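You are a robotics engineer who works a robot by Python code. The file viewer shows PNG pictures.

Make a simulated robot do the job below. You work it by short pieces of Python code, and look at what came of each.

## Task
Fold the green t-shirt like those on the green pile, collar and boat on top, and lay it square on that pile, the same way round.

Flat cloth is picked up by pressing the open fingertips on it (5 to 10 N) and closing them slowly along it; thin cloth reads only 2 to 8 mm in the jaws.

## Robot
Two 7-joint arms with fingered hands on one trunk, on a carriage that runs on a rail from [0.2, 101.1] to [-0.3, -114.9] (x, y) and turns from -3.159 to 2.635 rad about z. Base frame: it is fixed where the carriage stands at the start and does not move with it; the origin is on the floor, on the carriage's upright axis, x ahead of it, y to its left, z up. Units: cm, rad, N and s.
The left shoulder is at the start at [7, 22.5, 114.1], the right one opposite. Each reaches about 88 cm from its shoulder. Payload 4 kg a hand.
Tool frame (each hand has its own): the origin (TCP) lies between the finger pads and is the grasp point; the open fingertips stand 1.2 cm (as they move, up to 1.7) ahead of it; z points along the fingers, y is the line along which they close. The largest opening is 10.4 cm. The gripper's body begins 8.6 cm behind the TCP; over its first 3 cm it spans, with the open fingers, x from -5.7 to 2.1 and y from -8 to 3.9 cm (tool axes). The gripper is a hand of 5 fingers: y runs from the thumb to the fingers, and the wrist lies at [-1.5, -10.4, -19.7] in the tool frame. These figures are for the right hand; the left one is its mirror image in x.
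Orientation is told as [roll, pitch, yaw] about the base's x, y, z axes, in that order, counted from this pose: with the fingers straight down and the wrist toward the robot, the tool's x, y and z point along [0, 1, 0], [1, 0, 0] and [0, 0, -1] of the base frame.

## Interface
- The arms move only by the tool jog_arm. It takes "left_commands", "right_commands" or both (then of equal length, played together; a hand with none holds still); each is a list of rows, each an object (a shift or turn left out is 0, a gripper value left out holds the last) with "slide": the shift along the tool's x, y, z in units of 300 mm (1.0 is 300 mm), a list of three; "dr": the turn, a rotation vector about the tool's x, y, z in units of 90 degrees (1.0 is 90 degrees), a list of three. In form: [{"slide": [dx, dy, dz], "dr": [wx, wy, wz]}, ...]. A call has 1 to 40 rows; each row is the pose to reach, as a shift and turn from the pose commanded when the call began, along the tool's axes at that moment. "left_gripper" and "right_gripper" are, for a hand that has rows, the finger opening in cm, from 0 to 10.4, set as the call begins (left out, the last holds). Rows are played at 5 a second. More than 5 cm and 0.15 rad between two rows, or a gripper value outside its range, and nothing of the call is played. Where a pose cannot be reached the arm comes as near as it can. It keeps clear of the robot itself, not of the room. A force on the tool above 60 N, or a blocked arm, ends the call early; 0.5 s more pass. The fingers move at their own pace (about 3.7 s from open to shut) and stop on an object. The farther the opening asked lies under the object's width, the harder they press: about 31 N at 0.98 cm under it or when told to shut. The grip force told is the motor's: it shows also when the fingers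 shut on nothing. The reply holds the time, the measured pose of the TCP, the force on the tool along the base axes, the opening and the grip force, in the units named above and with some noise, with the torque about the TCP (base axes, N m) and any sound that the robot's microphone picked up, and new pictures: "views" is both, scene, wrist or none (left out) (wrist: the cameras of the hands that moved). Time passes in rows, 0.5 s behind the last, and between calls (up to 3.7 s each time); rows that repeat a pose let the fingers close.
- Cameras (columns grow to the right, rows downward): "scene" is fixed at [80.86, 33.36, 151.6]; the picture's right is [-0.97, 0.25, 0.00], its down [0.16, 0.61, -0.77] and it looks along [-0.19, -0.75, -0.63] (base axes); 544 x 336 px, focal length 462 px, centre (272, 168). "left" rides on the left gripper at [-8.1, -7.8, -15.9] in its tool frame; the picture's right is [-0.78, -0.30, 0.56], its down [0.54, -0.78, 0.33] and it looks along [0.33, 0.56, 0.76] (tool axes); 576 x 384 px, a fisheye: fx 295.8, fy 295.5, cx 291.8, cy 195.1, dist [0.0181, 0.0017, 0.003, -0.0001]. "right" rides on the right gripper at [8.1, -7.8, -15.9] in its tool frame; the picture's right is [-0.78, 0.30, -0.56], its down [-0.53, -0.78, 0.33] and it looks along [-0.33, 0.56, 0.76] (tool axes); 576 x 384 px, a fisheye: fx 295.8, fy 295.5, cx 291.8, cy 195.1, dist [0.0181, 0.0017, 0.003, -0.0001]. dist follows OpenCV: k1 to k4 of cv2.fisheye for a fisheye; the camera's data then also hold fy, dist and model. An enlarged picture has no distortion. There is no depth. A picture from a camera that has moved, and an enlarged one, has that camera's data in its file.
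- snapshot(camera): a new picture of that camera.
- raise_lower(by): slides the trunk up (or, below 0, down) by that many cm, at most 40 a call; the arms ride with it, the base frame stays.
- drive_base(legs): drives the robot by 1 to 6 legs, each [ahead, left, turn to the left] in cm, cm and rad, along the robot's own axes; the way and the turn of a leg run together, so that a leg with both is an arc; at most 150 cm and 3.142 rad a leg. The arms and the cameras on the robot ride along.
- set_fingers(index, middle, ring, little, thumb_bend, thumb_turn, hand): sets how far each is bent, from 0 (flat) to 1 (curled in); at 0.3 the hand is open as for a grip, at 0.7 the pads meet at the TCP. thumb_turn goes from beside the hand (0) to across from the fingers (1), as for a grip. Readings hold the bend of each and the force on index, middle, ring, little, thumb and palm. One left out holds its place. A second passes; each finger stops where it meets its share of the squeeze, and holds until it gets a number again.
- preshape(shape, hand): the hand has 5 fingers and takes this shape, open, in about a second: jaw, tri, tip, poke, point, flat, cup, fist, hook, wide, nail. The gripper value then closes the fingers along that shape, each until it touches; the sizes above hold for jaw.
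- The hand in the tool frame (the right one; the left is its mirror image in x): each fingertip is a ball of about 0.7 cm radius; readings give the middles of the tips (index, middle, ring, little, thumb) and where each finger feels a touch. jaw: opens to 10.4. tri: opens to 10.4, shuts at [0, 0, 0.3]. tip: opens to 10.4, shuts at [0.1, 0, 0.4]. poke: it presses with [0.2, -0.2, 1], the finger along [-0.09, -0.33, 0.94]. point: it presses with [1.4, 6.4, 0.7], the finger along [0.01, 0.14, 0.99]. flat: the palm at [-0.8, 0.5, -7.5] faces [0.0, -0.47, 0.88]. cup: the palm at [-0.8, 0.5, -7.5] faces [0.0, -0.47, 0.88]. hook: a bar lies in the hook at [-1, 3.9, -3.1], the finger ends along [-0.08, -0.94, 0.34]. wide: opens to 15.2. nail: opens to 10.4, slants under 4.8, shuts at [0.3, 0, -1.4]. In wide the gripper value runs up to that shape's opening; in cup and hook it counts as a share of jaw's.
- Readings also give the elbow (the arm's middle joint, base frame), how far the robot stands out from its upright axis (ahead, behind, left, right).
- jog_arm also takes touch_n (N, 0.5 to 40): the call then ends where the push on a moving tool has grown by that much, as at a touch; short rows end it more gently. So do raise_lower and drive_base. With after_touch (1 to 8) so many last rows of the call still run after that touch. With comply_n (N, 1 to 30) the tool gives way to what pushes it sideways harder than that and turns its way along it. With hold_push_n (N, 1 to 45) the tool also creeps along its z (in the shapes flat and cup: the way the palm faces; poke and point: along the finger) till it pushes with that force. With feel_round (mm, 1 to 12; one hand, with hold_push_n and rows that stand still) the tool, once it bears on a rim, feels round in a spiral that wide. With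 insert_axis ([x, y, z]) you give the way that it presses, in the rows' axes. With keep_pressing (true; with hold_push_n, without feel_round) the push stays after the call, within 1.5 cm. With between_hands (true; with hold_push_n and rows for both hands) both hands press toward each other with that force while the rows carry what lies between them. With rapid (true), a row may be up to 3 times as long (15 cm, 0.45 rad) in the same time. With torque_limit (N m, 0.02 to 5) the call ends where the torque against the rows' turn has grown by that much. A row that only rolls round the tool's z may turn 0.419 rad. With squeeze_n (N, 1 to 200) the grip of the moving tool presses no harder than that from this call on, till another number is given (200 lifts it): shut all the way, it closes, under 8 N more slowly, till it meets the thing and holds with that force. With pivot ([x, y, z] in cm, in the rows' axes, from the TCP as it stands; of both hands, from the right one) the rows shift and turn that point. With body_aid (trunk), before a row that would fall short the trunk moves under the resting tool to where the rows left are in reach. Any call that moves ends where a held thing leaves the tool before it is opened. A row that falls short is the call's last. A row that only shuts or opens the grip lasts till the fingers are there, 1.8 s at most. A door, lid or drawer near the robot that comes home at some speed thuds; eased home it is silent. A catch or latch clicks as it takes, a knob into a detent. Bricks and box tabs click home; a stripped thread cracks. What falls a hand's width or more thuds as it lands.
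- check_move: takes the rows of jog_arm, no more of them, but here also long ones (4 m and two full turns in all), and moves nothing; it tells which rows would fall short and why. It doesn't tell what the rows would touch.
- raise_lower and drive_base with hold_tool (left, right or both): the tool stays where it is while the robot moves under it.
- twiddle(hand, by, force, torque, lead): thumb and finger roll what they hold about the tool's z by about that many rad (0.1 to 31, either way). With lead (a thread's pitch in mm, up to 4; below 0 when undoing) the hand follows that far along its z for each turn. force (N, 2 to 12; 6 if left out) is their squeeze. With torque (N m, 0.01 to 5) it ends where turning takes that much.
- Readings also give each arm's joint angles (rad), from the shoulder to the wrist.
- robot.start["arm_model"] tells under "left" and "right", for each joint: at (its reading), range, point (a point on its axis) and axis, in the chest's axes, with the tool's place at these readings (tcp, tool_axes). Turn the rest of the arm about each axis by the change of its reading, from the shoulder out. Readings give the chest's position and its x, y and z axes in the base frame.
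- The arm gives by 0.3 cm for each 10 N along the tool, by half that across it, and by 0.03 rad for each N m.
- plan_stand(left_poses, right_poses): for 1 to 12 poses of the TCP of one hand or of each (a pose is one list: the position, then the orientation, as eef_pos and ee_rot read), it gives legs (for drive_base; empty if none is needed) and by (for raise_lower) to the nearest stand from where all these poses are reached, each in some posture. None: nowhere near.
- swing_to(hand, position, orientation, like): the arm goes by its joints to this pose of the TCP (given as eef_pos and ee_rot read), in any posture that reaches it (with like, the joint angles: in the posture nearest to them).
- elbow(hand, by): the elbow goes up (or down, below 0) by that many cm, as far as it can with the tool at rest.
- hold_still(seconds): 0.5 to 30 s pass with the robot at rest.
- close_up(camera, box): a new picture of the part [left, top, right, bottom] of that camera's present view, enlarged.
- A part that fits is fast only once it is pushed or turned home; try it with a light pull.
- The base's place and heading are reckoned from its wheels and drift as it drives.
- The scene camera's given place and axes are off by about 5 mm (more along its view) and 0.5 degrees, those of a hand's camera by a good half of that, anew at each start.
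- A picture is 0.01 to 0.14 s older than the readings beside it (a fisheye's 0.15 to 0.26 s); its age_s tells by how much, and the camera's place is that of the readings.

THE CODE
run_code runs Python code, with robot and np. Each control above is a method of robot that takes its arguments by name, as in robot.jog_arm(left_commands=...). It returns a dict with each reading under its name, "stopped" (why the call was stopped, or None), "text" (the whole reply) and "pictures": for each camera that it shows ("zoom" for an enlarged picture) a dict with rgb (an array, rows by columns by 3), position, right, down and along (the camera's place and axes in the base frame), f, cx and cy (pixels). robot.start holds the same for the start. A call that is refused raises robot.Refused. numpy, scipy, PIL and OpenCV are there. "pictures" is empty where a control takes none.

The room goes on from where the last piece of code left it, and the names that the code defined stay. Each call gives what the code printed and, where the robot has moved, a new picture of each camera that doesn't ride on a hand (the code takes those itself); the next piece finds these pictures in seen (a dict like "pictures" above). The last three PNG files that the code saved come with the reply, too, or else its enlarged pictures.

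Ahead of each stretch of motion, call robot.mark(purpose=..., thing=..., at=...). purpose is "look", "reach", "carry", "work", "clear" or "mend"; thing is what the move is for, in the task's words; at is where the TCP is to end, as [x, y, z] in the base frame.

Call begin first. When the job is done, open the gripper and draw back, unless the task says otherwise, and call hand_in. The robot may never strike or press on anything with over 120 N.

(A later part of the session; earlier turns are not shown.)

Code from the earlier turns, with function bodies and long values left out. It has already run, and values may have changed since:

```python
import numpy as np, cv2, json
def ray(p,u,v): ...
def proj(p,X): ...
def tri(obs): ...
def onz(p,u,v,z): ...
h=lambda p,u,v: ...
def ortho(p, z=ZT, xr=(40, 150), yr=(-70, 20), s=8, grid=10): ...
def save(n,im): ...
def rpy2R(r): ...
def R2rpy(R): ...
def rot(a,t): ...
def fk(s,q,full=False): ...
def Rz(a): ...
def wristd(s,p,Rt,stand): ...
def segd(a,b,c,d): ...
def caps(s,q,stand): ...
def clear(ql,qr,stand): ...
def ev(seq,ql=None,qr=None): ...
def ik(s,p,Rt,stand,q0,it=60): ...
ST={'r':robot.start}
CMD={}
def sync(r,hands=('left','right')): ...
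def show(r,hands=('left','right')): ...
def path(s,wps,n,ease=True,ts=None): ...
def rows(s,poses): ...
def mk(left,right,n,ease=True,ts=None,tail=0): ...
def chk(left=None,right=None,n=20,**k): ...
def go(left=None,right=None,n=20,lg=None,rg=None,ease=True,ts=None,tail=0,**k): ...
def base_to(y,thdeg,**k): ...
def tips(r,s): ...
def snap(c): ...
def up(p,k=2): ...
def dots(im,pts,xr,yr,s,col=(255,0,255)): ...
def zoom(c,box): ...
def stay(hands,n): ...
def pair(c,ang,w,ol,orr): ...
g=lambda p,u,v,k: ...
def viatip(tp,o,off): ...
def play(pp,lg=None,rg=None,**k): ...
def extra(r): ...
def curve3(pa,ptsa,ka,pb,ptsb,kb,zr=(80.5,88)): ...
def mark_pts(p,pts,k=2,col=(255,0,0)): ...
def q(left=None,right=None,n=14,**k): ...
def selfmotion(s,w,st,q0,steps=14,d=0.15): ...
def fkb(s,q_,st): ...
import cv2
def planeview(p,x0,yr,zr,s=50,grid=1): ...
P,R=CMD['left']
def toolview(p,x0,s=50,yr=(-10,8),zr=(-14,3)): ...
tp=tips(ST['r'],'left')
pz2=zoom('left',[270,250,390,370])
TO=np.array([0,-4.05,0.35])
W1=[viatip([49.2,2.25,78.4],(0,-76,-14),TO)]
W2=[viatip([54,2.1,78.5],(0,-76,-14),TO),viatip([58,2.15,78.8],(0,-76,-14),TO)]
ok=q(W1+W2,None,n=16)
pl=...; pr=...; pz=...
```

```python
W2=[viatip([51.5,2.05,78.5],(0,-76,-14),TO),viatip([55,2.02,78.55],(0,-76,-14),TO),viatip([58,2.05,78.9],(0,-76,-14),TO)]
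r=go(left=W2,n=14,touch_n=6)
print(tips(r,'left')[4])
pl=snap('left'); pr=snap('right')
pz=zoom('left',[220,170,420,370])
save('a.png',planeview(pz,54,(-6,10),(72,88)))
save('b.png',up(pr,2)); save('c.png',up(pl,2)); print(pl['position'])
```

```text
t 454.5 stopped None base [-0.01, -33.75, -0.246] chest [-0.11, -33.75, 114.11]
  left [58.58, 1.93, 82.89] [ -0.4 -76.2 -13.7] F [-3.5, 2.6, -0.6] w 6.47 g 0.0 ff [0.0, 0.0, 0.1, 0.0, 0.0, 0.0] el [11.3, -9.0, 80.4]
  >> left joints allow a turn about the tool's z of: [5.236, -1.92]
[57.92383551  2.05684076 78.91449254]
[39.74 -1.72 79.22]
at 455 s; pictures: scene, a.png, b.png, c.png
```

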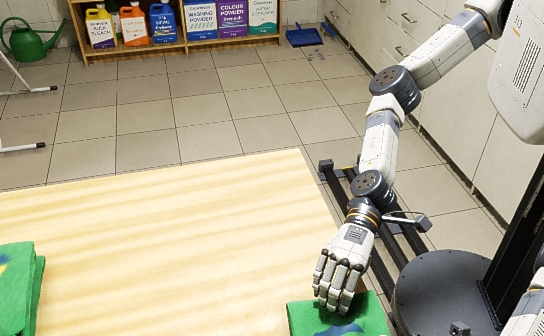

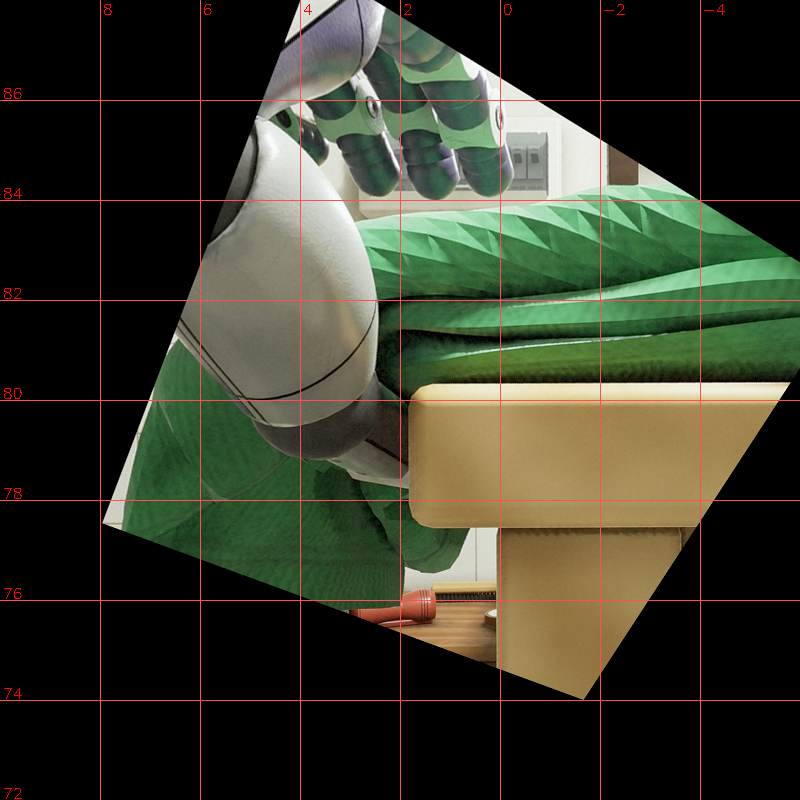

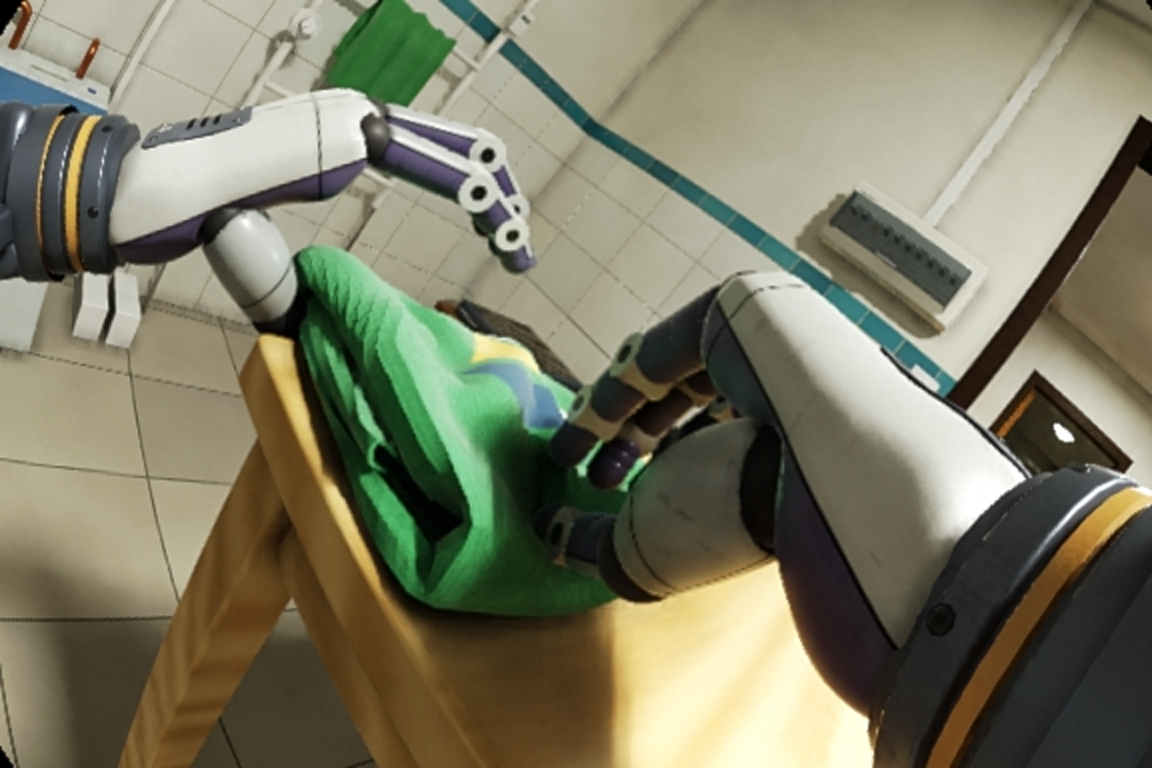

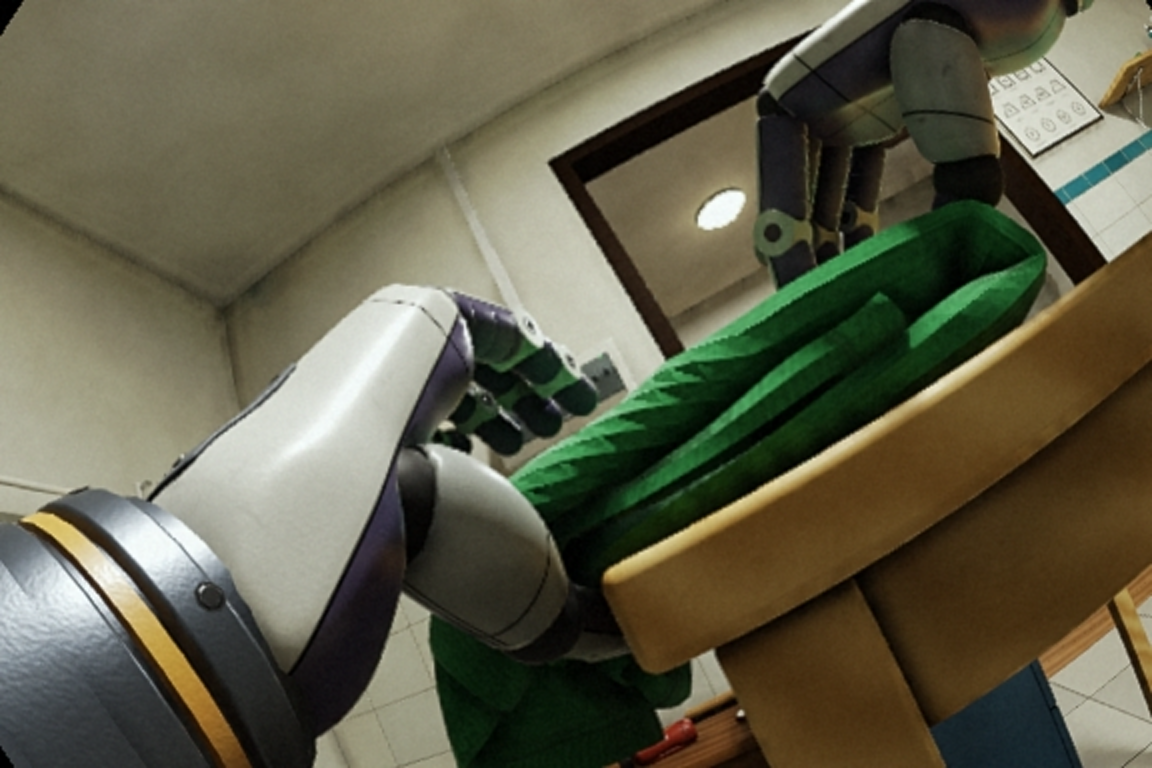

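```python
robot.mark(purpose='reach',thing='green t-shirt',at=[58.3,2.1,82.0])
e=viatip([58.3,2.1,81.1],(0,-70,-13),np.array([0,-1.0,0.35])); print(e)
r=go(left=[e],n=11,lg=0,tail=4,ease=False)
print(tips(r,'left'))
pl=snap('left'); pr=snap('right')
save('b.png',up(pr,2)); save('c.png',up(pl,2)); print(pl['position'])
```

```text
[np.float64(58.312791263282406), np.float64(2.09704690418378), np.float64(82.15939967094988), 0, -70, -13]
t 458.5 stopped None base [-0.01, -33.75, -0.246] chest [-0.1, -33.74, 114.11]
  left [58.28, 2.1, 82.13] [ -0.1 -70.2 -13.2] F [-3.2, 2.4, -0.7] w 0.0 g 30.8 ff [0.0, 0.0, 0.0, 0.0, 0.1, 0.0] el [9.7, -7.8, 80.7]
  >> left_mean force: [-3.2, 2.33, -0.66]
  >> right_mean force: [0.05, 0.81, 0.42]
  >> left joints allow a turn about the tool's z of: [5.236, -1.745]
[[58.78399447  1.33382572 82.35796173]
 [58.91378737  2.81364181 82.41271708]
 [58.86615981  4.74612534 82.14172073]
 [58.20195209  6.58850293 82.77050759]
 [58.16697539  1.9716063  80.75604931]]
[39.21 -1.74 80.3 ]
at 459 s; pictures: scene, b.png, c.png
```

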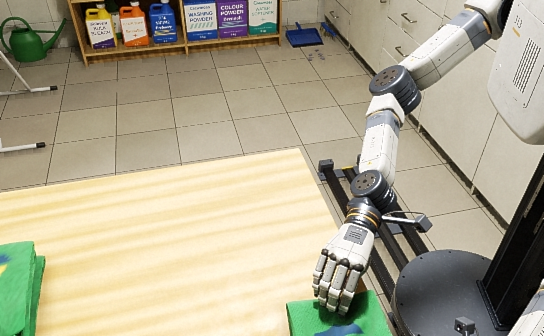

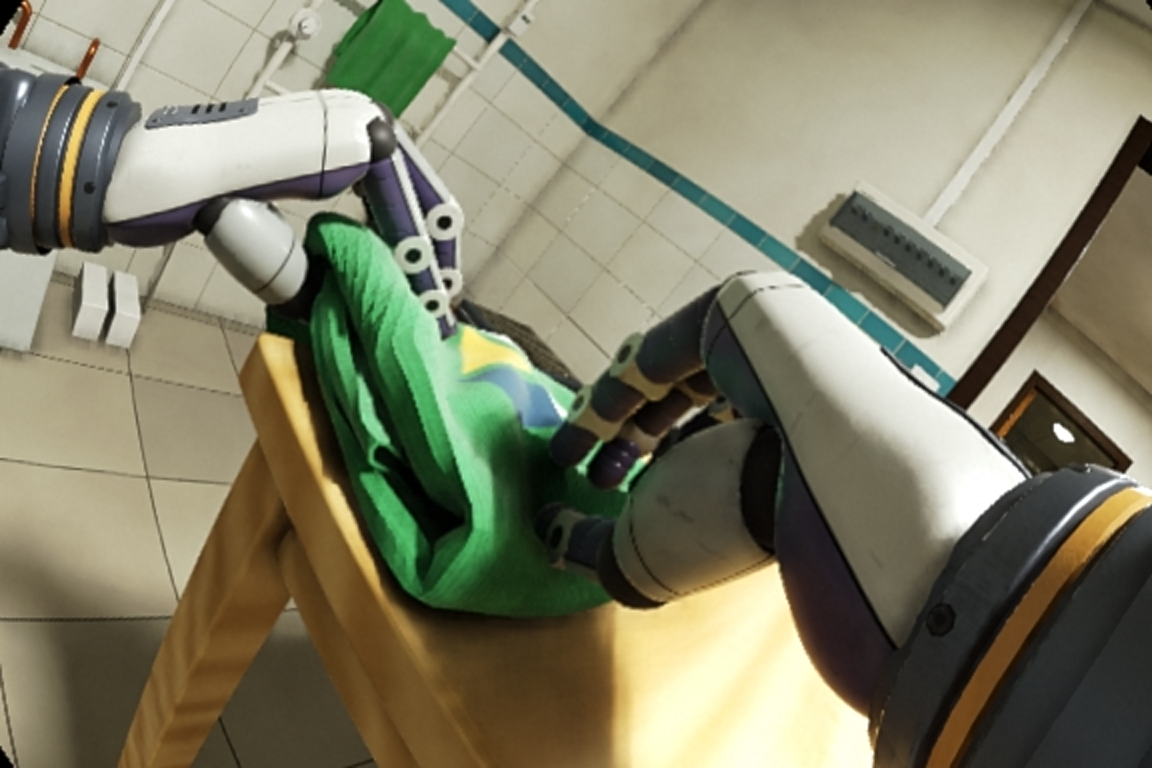

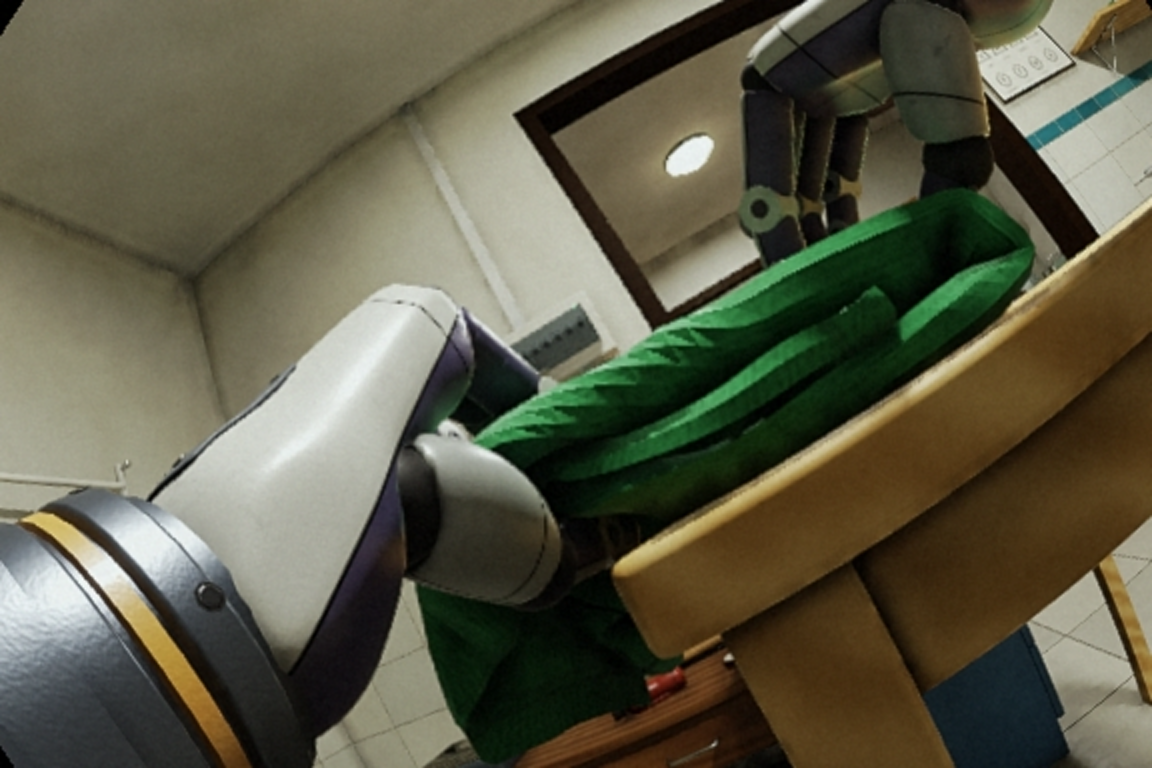

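```python
from scipy.spatial.transform import Rotation as Ro
def Rx(a): return Ro.from_euler('x',a,degrees=True).as_matrix()
def Ry(a): return Ro.from_euler('y',a,degrees=True).as_matrix()
def RZ(a): return Ro.from_euler('z',a,degrees=True).as_matrix()
print(np.round(rpy2R(np.radians([0,-70,-13])),3)); print(np.round(CMD['left'][1],3)); print(R2rpy(CMD['left'][1]))
def wp(p,phi,pitch=-70,yaw=-13,post=0):
    Rm=RZ(post)@Rx(phi)@rpy2R(np.radians([0,pitch,yaw]))
    return [float(v) for v in p]+[float(v) for v in np.degrees(R2rpy(Rm))]
print(wp([0,0,0],0)); print(wp([0,0,0],80))
print(ST['r']['left_joint angles'],ST['r']['right_joint angles'])
am=robot.start['arm_model']['left']
print([j['range'] for j in am['joints']] if 'joints' in am else am.keys())
LL=[wp([58.5,1.2,87],18),wp([59,-2,92.5],42),wp([60,-6,97.5],66),wp([61,-9,103],78)]
RR=[[57.5,-12,87.5,0,-40,50],[54,-28,98,-4,-36,54],[50,-46,108,-8,-42,62]]
print(q(LL,RR,n=18))
```

```text
[[ 0.225  0.333  0.916]
 [ 0.974 -0.077 -0.211]
 [-0.     0.94  -0.342]]
[[ 0.225  0.333  0.916]
 [ 0.974 -0.077 -0.211]
 [ 0.     0.94  -0.342]]
[ 6.24500451e-16 -1.22173048e+00 -2.26892803e-01]
[0.0, 0.0, 0.0, 2.3854160110976376e-15, -69.99999999999999, -13.000000000000002]
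[0.0, 0.0, 0.0, 74.4194646217749, -5.014449821834468, -70.45576284979201]
[-0.161, 0.106, 0.792, 1.618, 2.173, -0.801, -1.861] [0.955, -0.291, -1.503, 1.021, -0.028, -0.23, 1.004]
dict_keys(['at', 'range', 'point', 'axis', 'slides', 'tcp', 'tool_axes'])
    ['every row is in reach']
True
at 459 s; pictures: scene
```

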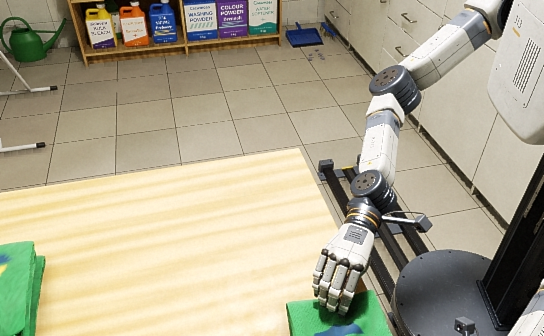

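```python
print(am['range'])
q0=np.array(ST['r']['left_joint angles'])
res=ik('left',CMD['left'][0],CMD['left'][1],(-33.75,-0.246,114.11),q0); print(res)
def Rof(w): return rpy2R(np.radians(w[3:]))
def simulate(seq,q0,steps=6):
    qq=q0.copy(); pw,ps_=seq[0]
    for w,st in seq[1:]:
        Ra,Rb=Rof(pw),Rof(w); rv=Ro.from_matrix(Ra.T@Rb).as_rotvec()
        for t in np.linspace(0,1,steps+1)[1:]:
            p=np.array(pw[:3])*(1-t)+np.array(w[:3])*t; s_=np.array(ps_)*(1-t)+np.array(st)*t
            out=ik('left',p,Ra@Ro.from_rotvec(rv*t).as_matrix(),(s_[0],np.radians(s_[1]),s_[2]),qq)
            qq=np.array(out[0])
        print(np.round(w[:3],1),st,np.round(qq,2),[np.round(o,2) for o in out[1:]])
        pw,ps_=w,st
    return qq
s0=(-33.75,-14.1,114.1)
seq=[(wp([58.3,2.1,82.1],0),s0)]+[(w,s0) for w in LL]+[(wp([75,-25,104],78),(-33.75,-45,110)),(wp([100,-33,104],78),(-33.75,-65,104)),(wp([109,-33,101],78),(-33.75,-65,102)),(wp([110,-27,97],55),(-28,-65,98)),(wp([110.5,-21,89],10,-64,-6),(-22,-65,92))]
qe=simulate(seq,q0)
```

```text
[[-1.15192, 2.96706], [-0.40143, 2.56563], [-2.56563, 2.56563], [0.03491, 2.51327], [-2.86234, 2.86234], [-2.00713, 2.00713], [-3.00197, 3.00197]]
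(array([-0.16102006,  0.10435747,  0.78615856,  1.62470169,  2.16754429,
       -0.79304498, -1.85751255]), np.float64(0.0013207480443143673), np.float64(0.00012337757666840775))
[58.5  1.2 87. ] (-33.75, -14.1, 114.1) [-0.24  0.2   0.73  1.83  1.98 -0.68 -1.83] [np.float64(0.0), np.float64(0.0)]
[59.  -2.  92.5] (-33.75, -14.1, 114.1) [-0.35  0.42  0.59  2.07  1.55 -0.48 -1.6 ] [np.float64(0.0), np.float64(0.0)]
[60.  -6.  97.5] (-33.75, -14.1, 114.1) [-0.22  0.51  0.5   2.26  0.9  -0.69 -1.27] [np.float64(0.0), np.float64(0.0)]
[ 61.  -9. 103.] (-33.75, -14.1, 114.1) [-0.01  0.61  0.37  2.34  0.67 -0.96 -1.16] [np.float64(0.0), np.float64(0.0)]
[ 75. -25. 104.] (-33.75, -45, 110) [ 0.03  0.67  0.71  2.22  0.47 -1.15 -1.05] [np.float64(0.0), np.float64(0.0)]
[100. -33. 104.] (-33.75, -65, 104) [ 0.24  1.12  0.79  1.26  0.63 -0.82 -1.33] [np.float64(0.0), np.float64(0.0)]
[109. -33. 101.] (-33.75, -65, 102) [ 1.04  1.24  0.02  0.55  0.98 -0.53 -1.76] [np.float64(0.0), np.float64(0.0)]
[110. -27.  97.] (-28, -65, 98) [ 1.18  1.2   0.19  0.37  1.25 -0.46 -1.94] [np.float64(0.02), np.float64(0.0)]
[110.5 -21.   89. ] (-22, -65, 92) [ 0.98  1.08  0.57  0.45  1.45 -0.17 -1.64] [np.float64(0.01), np.float64(0.0)]
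at 459 s; pictures: none, as the robot has not moved
```

```python
robot.mark(purpose='carry',thing='green t-shirt',at=[59,-2,92.5])
LL1=[wp([58.4,1.9,83.6],5),wp([58.5,1.0,87.5],20),wp([59,-2,92.5],42)]
RR1=[[57.3,-12.5,88.5,0,-40,50],[55,-24,94,-2,-40,55],[52,-36,98,-6,-42,62]]
if q(LL1,RR1,n=13):
    r=go(left=LL1,right=RR1,n=13)
    pl=snap('left'); pr=snap('right')
    save('b.png',up(pr,2)); save('c.png',up(pl,2))
```

```text
['every row is in reach']
t 462.3 stopped None base [-0.01, -33.75, -0.246] chest [-0.09, -33.74, 114.15]
  left [58.94, -1.98, 92.48] [ 58.6 -40.4 -64.1] F [-2.7, 2.0, -1.6] w 0.0 g 30.8 ff [0.1, 0.1, 0.0, 0.1, 0.0, 0.0] el [7.3, 2.8, 84.8]
  right [51.99, -36.02, 97.99] [ -5.9 -41.9  61.9] F [0.4, 1.0, -0.7] w 1.15 g 0.1 ff [0.1, 0.0, 0.0, 0.1, 0.0, 0.1] el [25.0, -81.3, 110.6]
  >> left joints allow a turn about the tool's z of: [4.538, -0.873]
  >> right joints allow a turn about the tool's z of: [2.793, -4.014]
at 463 s; pictures: scene, b.png, c.png
```

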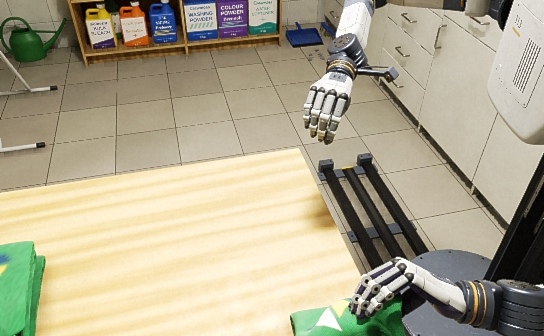

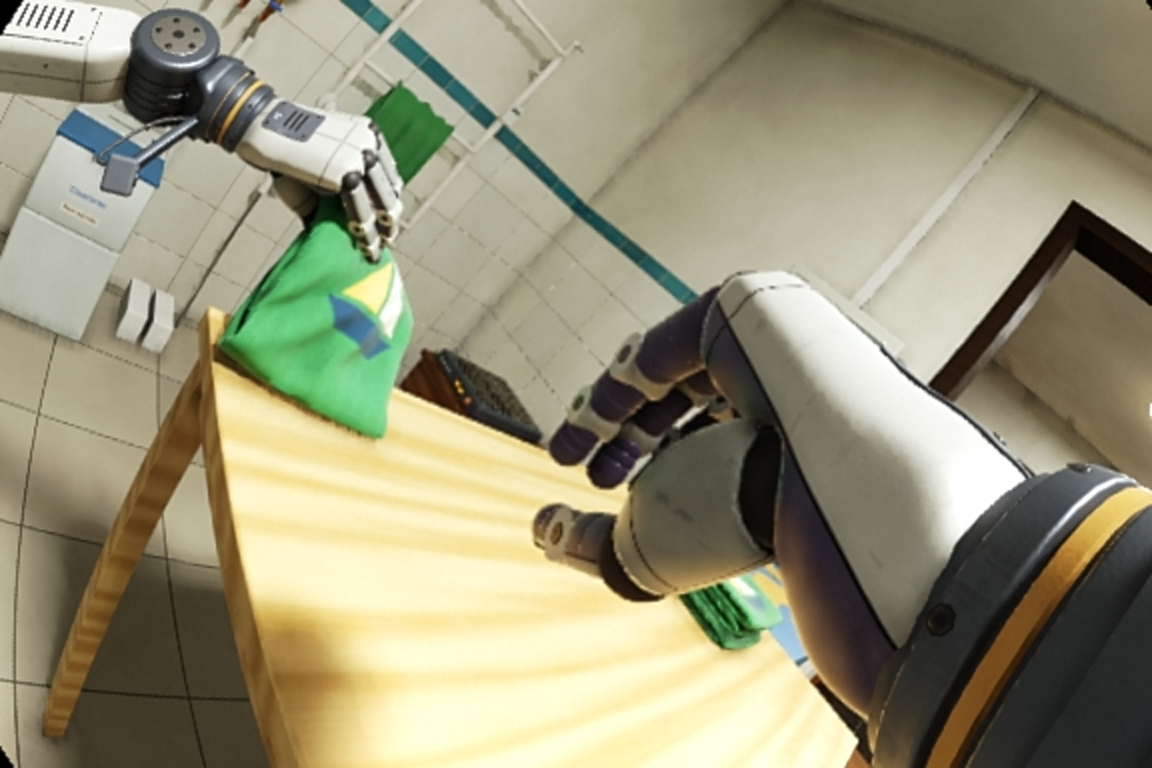

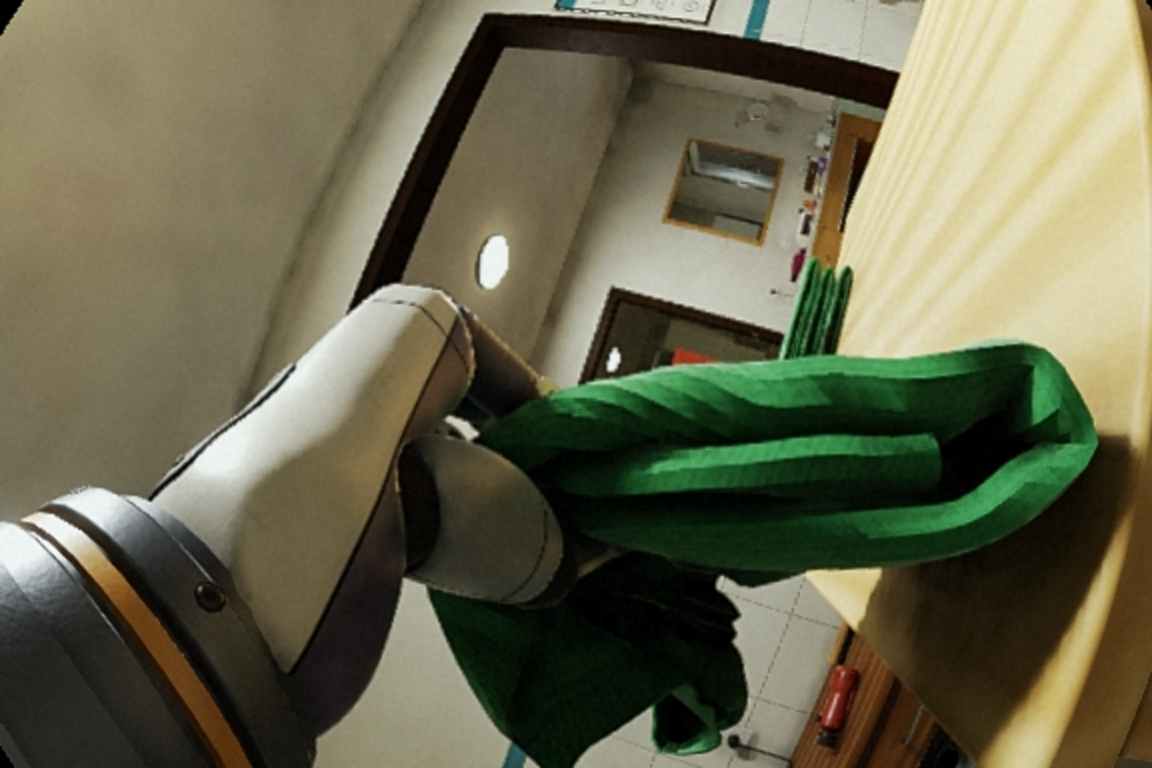

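```python
robot.mark(purpose='carry',thing='green t-shirt',at=[68,-17,104])
LL2=[wp([60,-6,97.5],60),wp([63,-11,102],70),wp([69,-17,104],72)]
RR2=[[50,-40,110,-6,-42,62],[48,-40,122,-6,-42,62],[47,-38,130,-6,-42,62]]
if q(LL2,RR2,n=16):
    r=go(left=LL2,right=RR2,n=16)
    pl=snap('left'); pr=snap('right'); ps=snap('scene')
    save('a.png',up(ps,2)); save('b.png',up(pr,2)); save('c.png',up(pl,2))
```

```text
['every row is in reach']
t 466.7 stopped None base [-0.01, -33.75, -0.246] chest [-0.08, -33.74, 114.12]
  left [68.94, -16.97, 104.01] [ 71.8 -12.7 -70. ] F [-2.9, 2.1, -1.6] w 0.0 g 31.0 ff [0.1, 0.1, 0.0, 0.1, 0.1, 0.0] el [27.8, -2.0, 86.1]
  right [46.96, -38.0, 130.02] [ -5.9 -41.8  61.8] F [0.4, 0.6, -0.4] w 1.15 g 0.0 ff [0.0, 0.0, 0.0, 0.1, 0.1, 0.0] el [11.1, -75.4, 141.2]
  >> left joints allow a turn about the tool's z of: [4.014, -0.873]
  >> right joints allow a turn about the tool's z of: [3.316, -5.76]
at 467 s; pictures: scene, a.png, b.png, c.png
```

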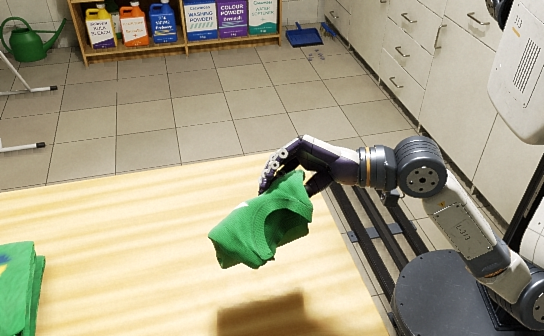

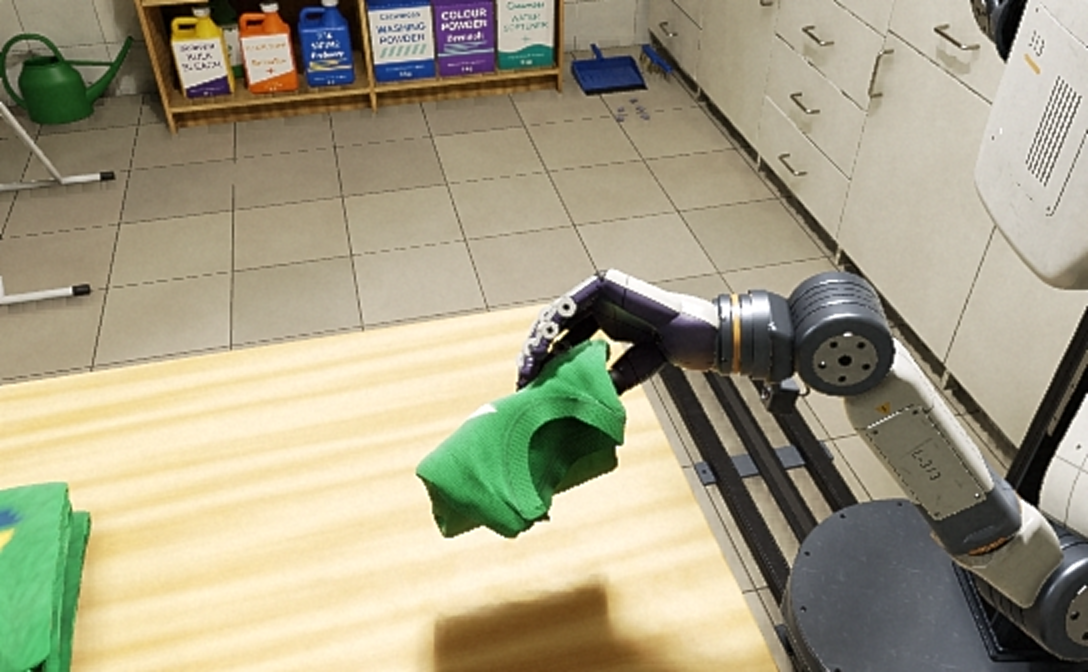

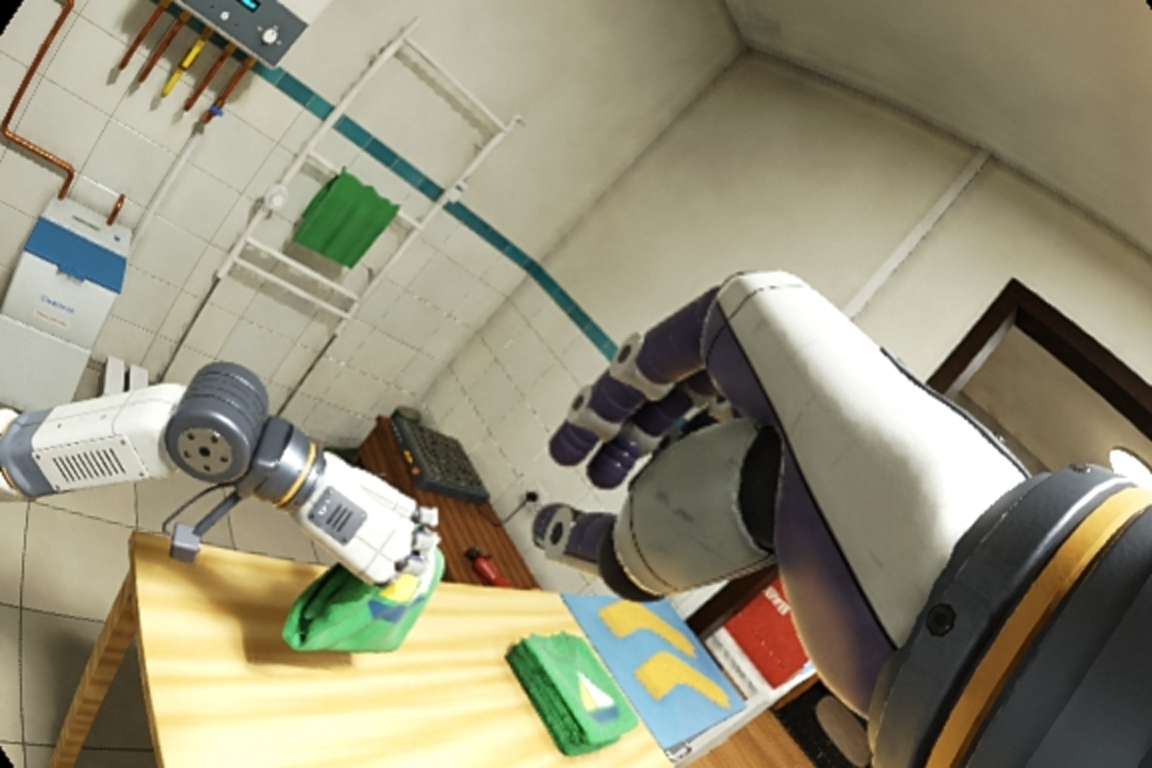

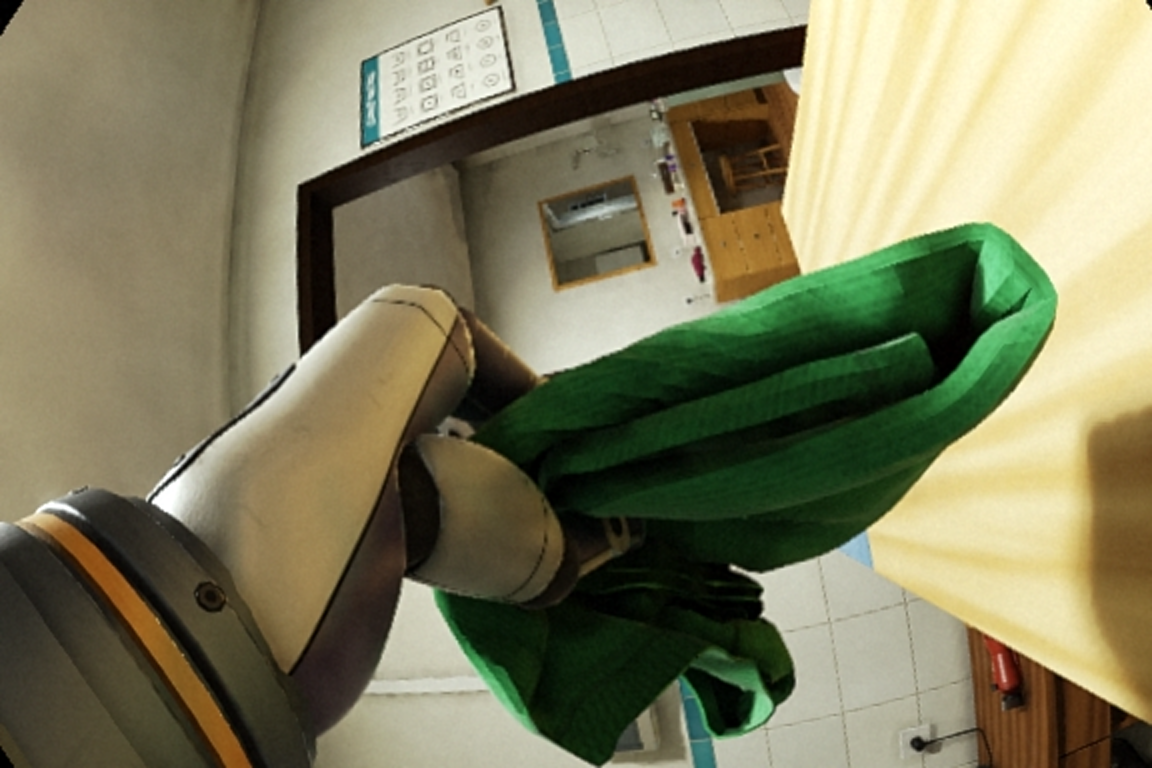

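```python
zr=zoom('right',[130,245,240,345]); zs=zoom('scene',[190,140,340,290])
save('a.png',zr['rgb']); save('b.png',zs['rgb']); print(zr['rgb'].shape,zs['rgb'].shape)
print(tri([g(pl,1050,295,2),g(pr,290,640,2)]))
print(tri([g(pl,868,525,2),g(pr,395,650,2)]))
```

```text
(576, 576, 3) (336, 544, 3)
(array([ 61.44, -18.63,  91.85]), [0.0, 0.0])
(array([ 75.8 , -16.01,  92.32]), [3.08, 3.08])
at 467 s; pictures: a.png, b.png
```

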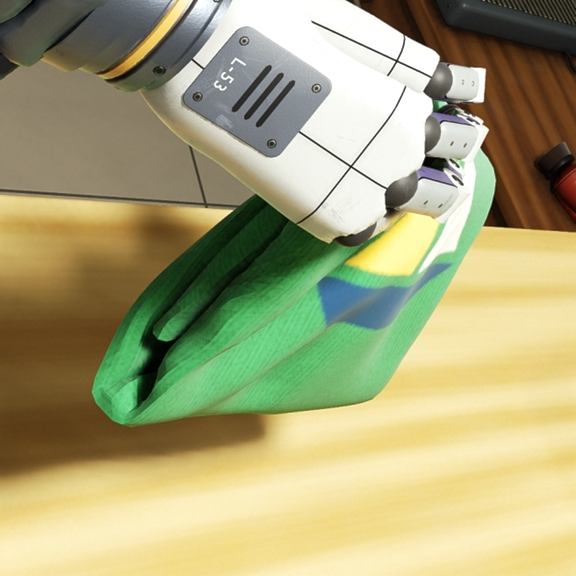

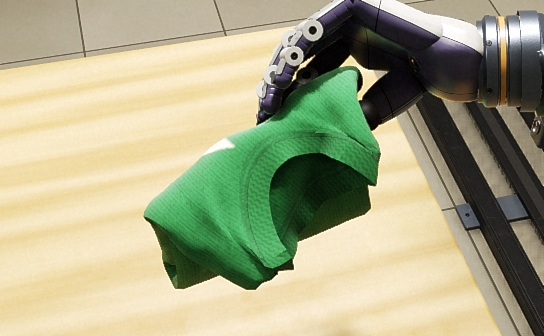

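```python
print('near',tri([g(zs,369,208,1),g(zr,98,405,1),g(pl,1050,300,2)]))
print('far',tri([g(zs,178,288,1),g(zr,375,398,1)]), tri([g(zs,178,288,1),g(zr,375,398,1),g(pl,770,568,2)]))
print('near collar tip',tri([g(zs,378,183,1),g(pl,600,765,2)]))
print('far collar',tri([g(zs,250,289,1),g(pl,735,735,2)]),tri([g(zs,250,289,1),g(pl,793,675,2)]))
zp=zoom('right',[245,290,345,383])
save('a.png',ortho(zp,85.7,(100,140),(-45,0),20,5))
save('b.png',ortho(ps,80.3,(55,95),(-30,0),20,5))
```

```text
near (array([ 61.25, -18.59,  91.74]), [0.12, 0.21, 0.24])
far (array([ 77.15, -17.45,  88.66]), [0.62, 0.62]) (array([ 76.17, -15.07,  94.17]), [2.15, 5.17, 5.1])
near collar tip (array([ 64.02,  -9.83, 104.05]), [0.09, 0.09])
far collar (array([ 73.33,  -6.11, 101.07]), [0.21, 0.21]) (array([72.95, -8.31, 98.38]), [0.31, 0.31])
at 467 s; pictures: a.png, b.png
```

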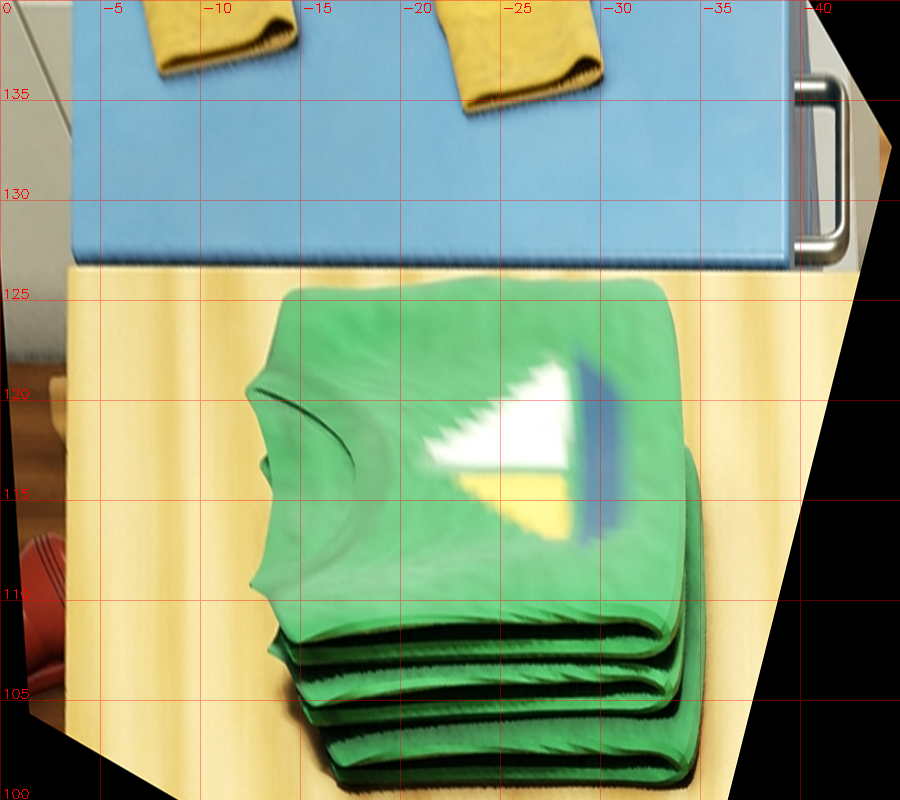

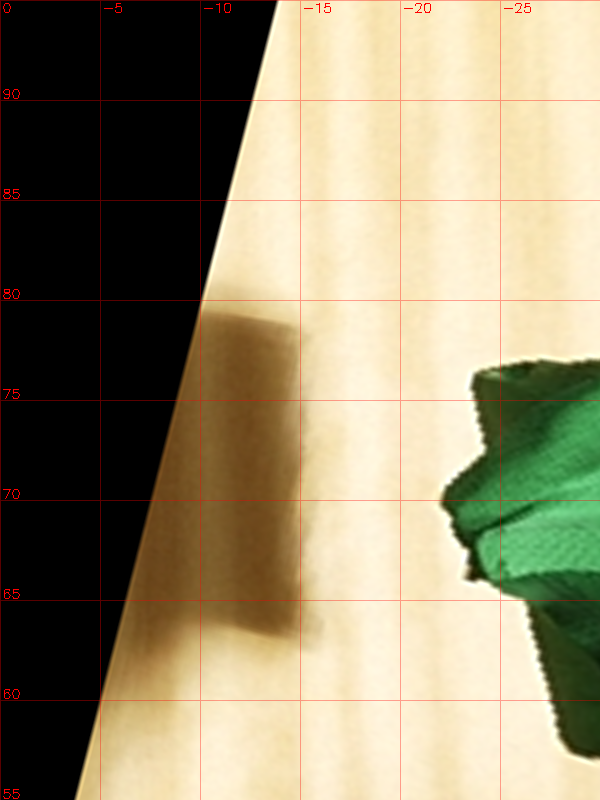

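```python
def wq(p,phi,pitch=-70,yaw=-13,up_=0,post=0):
    Rm=RZ(post)@Ry(-up_)@Rx(phi)@rpy2R(np.radians([0,pitch,yaw]))
    return [float(v) for v in p]+[float(v) for v in np.degrees(R2rpy(Rm))]
print(wristd('left',np.array([110,-33,100.]),Rof(wq([0,0,0],72,up_=14)),(-25,np.radians(-65),96)))
ARC=[((-33.3,101),72,-70,-13,14),((-30.5,99),70,-69,-12,12),((-27.3,97.3),66,-67,-10,8),((-23.5,93.5),56,-64,-7,3),((-21.5,89),42,-62,-5,0)]
from scipy.optimize import brentq
for th in [-65,-70]:
  for yb in [-30,-27,-24]:
    out=[]
    for (y,z),phi,pi_,ya,u in ARC:
        Rm=Rof(wq([0,0,0],phi,pi_,ya,u))
        out.append(brentq(lambda x: wristd('left',np.array([x,y,z]),Rm,(yb,np.radians(th),96))-66.0,95,120))
    print(th,yb,np.round(out,2))
for (y,z),phi,pi_,ya,u in ARC:
    Rm=Rof(wq([0,0,0],phi,pi_,ya,u)); print('wrist',np.round(Rm@[1.5,-10.4,-19.7]+[111,y,z],1),'cam',np.round(Rm@[-8.1,-7.8,-15.9]+[111,y,z],1))
print(robot.plan_stand(left_poses=[[111,-33.3,101]+list(np.radians(wq([0,0,0],72,up_=14)[3:]))]))
```

```text
65.28204277174413
-65 -30 [110.94 111.12 111.18 111.1  110.78]
-65 -27 [110.8  111.09 111.27 111.31 111.07]
-65 -24 [110.52 110.93 111.22 111.4  111.22]
-70 -30 [111.14 111.25 111.23 111.06 110.69]
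-70 -27 [111.09 111.31 111.41 111.37 111.07]
-70 -24 [110.91 111.24 111.45 111.54 111.32]
wrist [ 89.2 -28.4 100.9] cam [ 93.6 -32.7  92.2]
wrist [ 89.1 -25.9  99.3] cam [ 93.4 -30.5  90.6]
wrist [ 89.  -23.4  98.4] cam [ 93.  -28.4  89.9]
wrist [ 89.  -20.6  95.4] cam [ 92.7 -26.8  87.6]
wrist [ 88.9 -19.   91.3] cam [ 92.7 -26.7  85.1]
{'stopped': None, 'text': 'legs: None\nby: None', 'legs': None, 'by': None, 'pictures': {}}
at 467 s; pictures: scene
```

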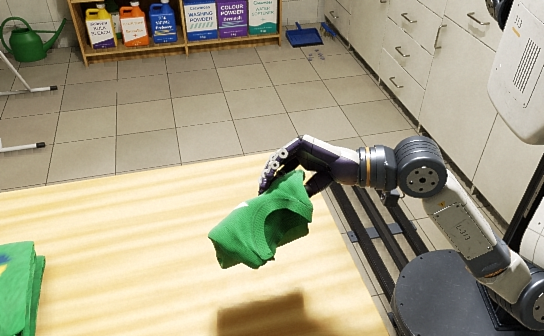

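```python
robot.mark(purpose='carry',thing='green t-shirt',at=[110.9,-33.3,101])
C1=[wq([93,-28,106],72,up_=14)]
for st in [(-33.75,-0.246,114.1),(-27,np.radians(-70),114.1)]:
    print(wristd('left',np.array(C1[0][:3]),Rof(C1[0]),st))
q0=np.array(ST['r']['left_joint angles'])
qe=simulate([(wp([69,-17,104],72),s0),(C1[0],s0),(C1[0],(-27,-70,114.1))],q0)
if q(C1,None,n=14):
    r=go(left=C1,n=14)
    if r['stopped'] is None:
        r=base_to(-27,-70,hold_tool='left')
    pl=snap('left'); pr=snap('right'); ps=snap('scene')
    save('a.png',up(ps,2)); save('b.png',up(pr,2)); save('c.png',up(pl,2))
```

```text
60.263162302215314
48.45250806716071
[ 93. -28. 106.] (-33.75, -14.1, 114.1) [ 0.98  0.24 -0.3   0.97  0.42 -0.21 -1.3 ] [np.float64(0.0), np.float64(0.0)]
[ 93. -28. 106.] (-27, -70, 114.1) [-0.26  0.75  1.1   1.62  0.49 -0.42 -1.14] [np.float64(0.0), np.float64(0.0)]
    ['every row is in reach']
t 470.3 stopped None base [-0.01, -33.75, -0.246] chest [-0.08, -33.75, 114.12]
  left [92.94, -27.97, 106.08] [ 85.3 -17.1 -73.5] F [-3.4, 2.3, -1.5] w 0.0 g 30.8 ff [0.1, 0.1, 0.0, 0.1, 0.0, 0.0] el [41.9, -13.1, 97.3]
  >> left joints allow a turn about the tool's z of: [1.745, -1.396]
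t 480.5 stopped None base [0.06, -27.23, -1.233] chest [-0.07, -27.06, 114.12]
  left [92.91, -28.25, 106.07] [ 85.3 -16.9 -74. ] F [-1.6, 2.8, -1.3] w 0.0 g 30.7 ff [0.1, 0.0, 0.1, 0.0, 0.1, 0.0] el [44.7, -13.8, 90.5]
  right [22.73, -68.45, 129.99] [ -5.9 -41.8   5.8] F [0.6, 0.1, -0.9] w 1.15 g 0.0 ff [0.0, 0.0, 0.1, 0.0, 0.0, 0.0] el [-28.3, -59.6, 141.2]
at 481 s; pictures: scene, a.png, b.png, c.png
```

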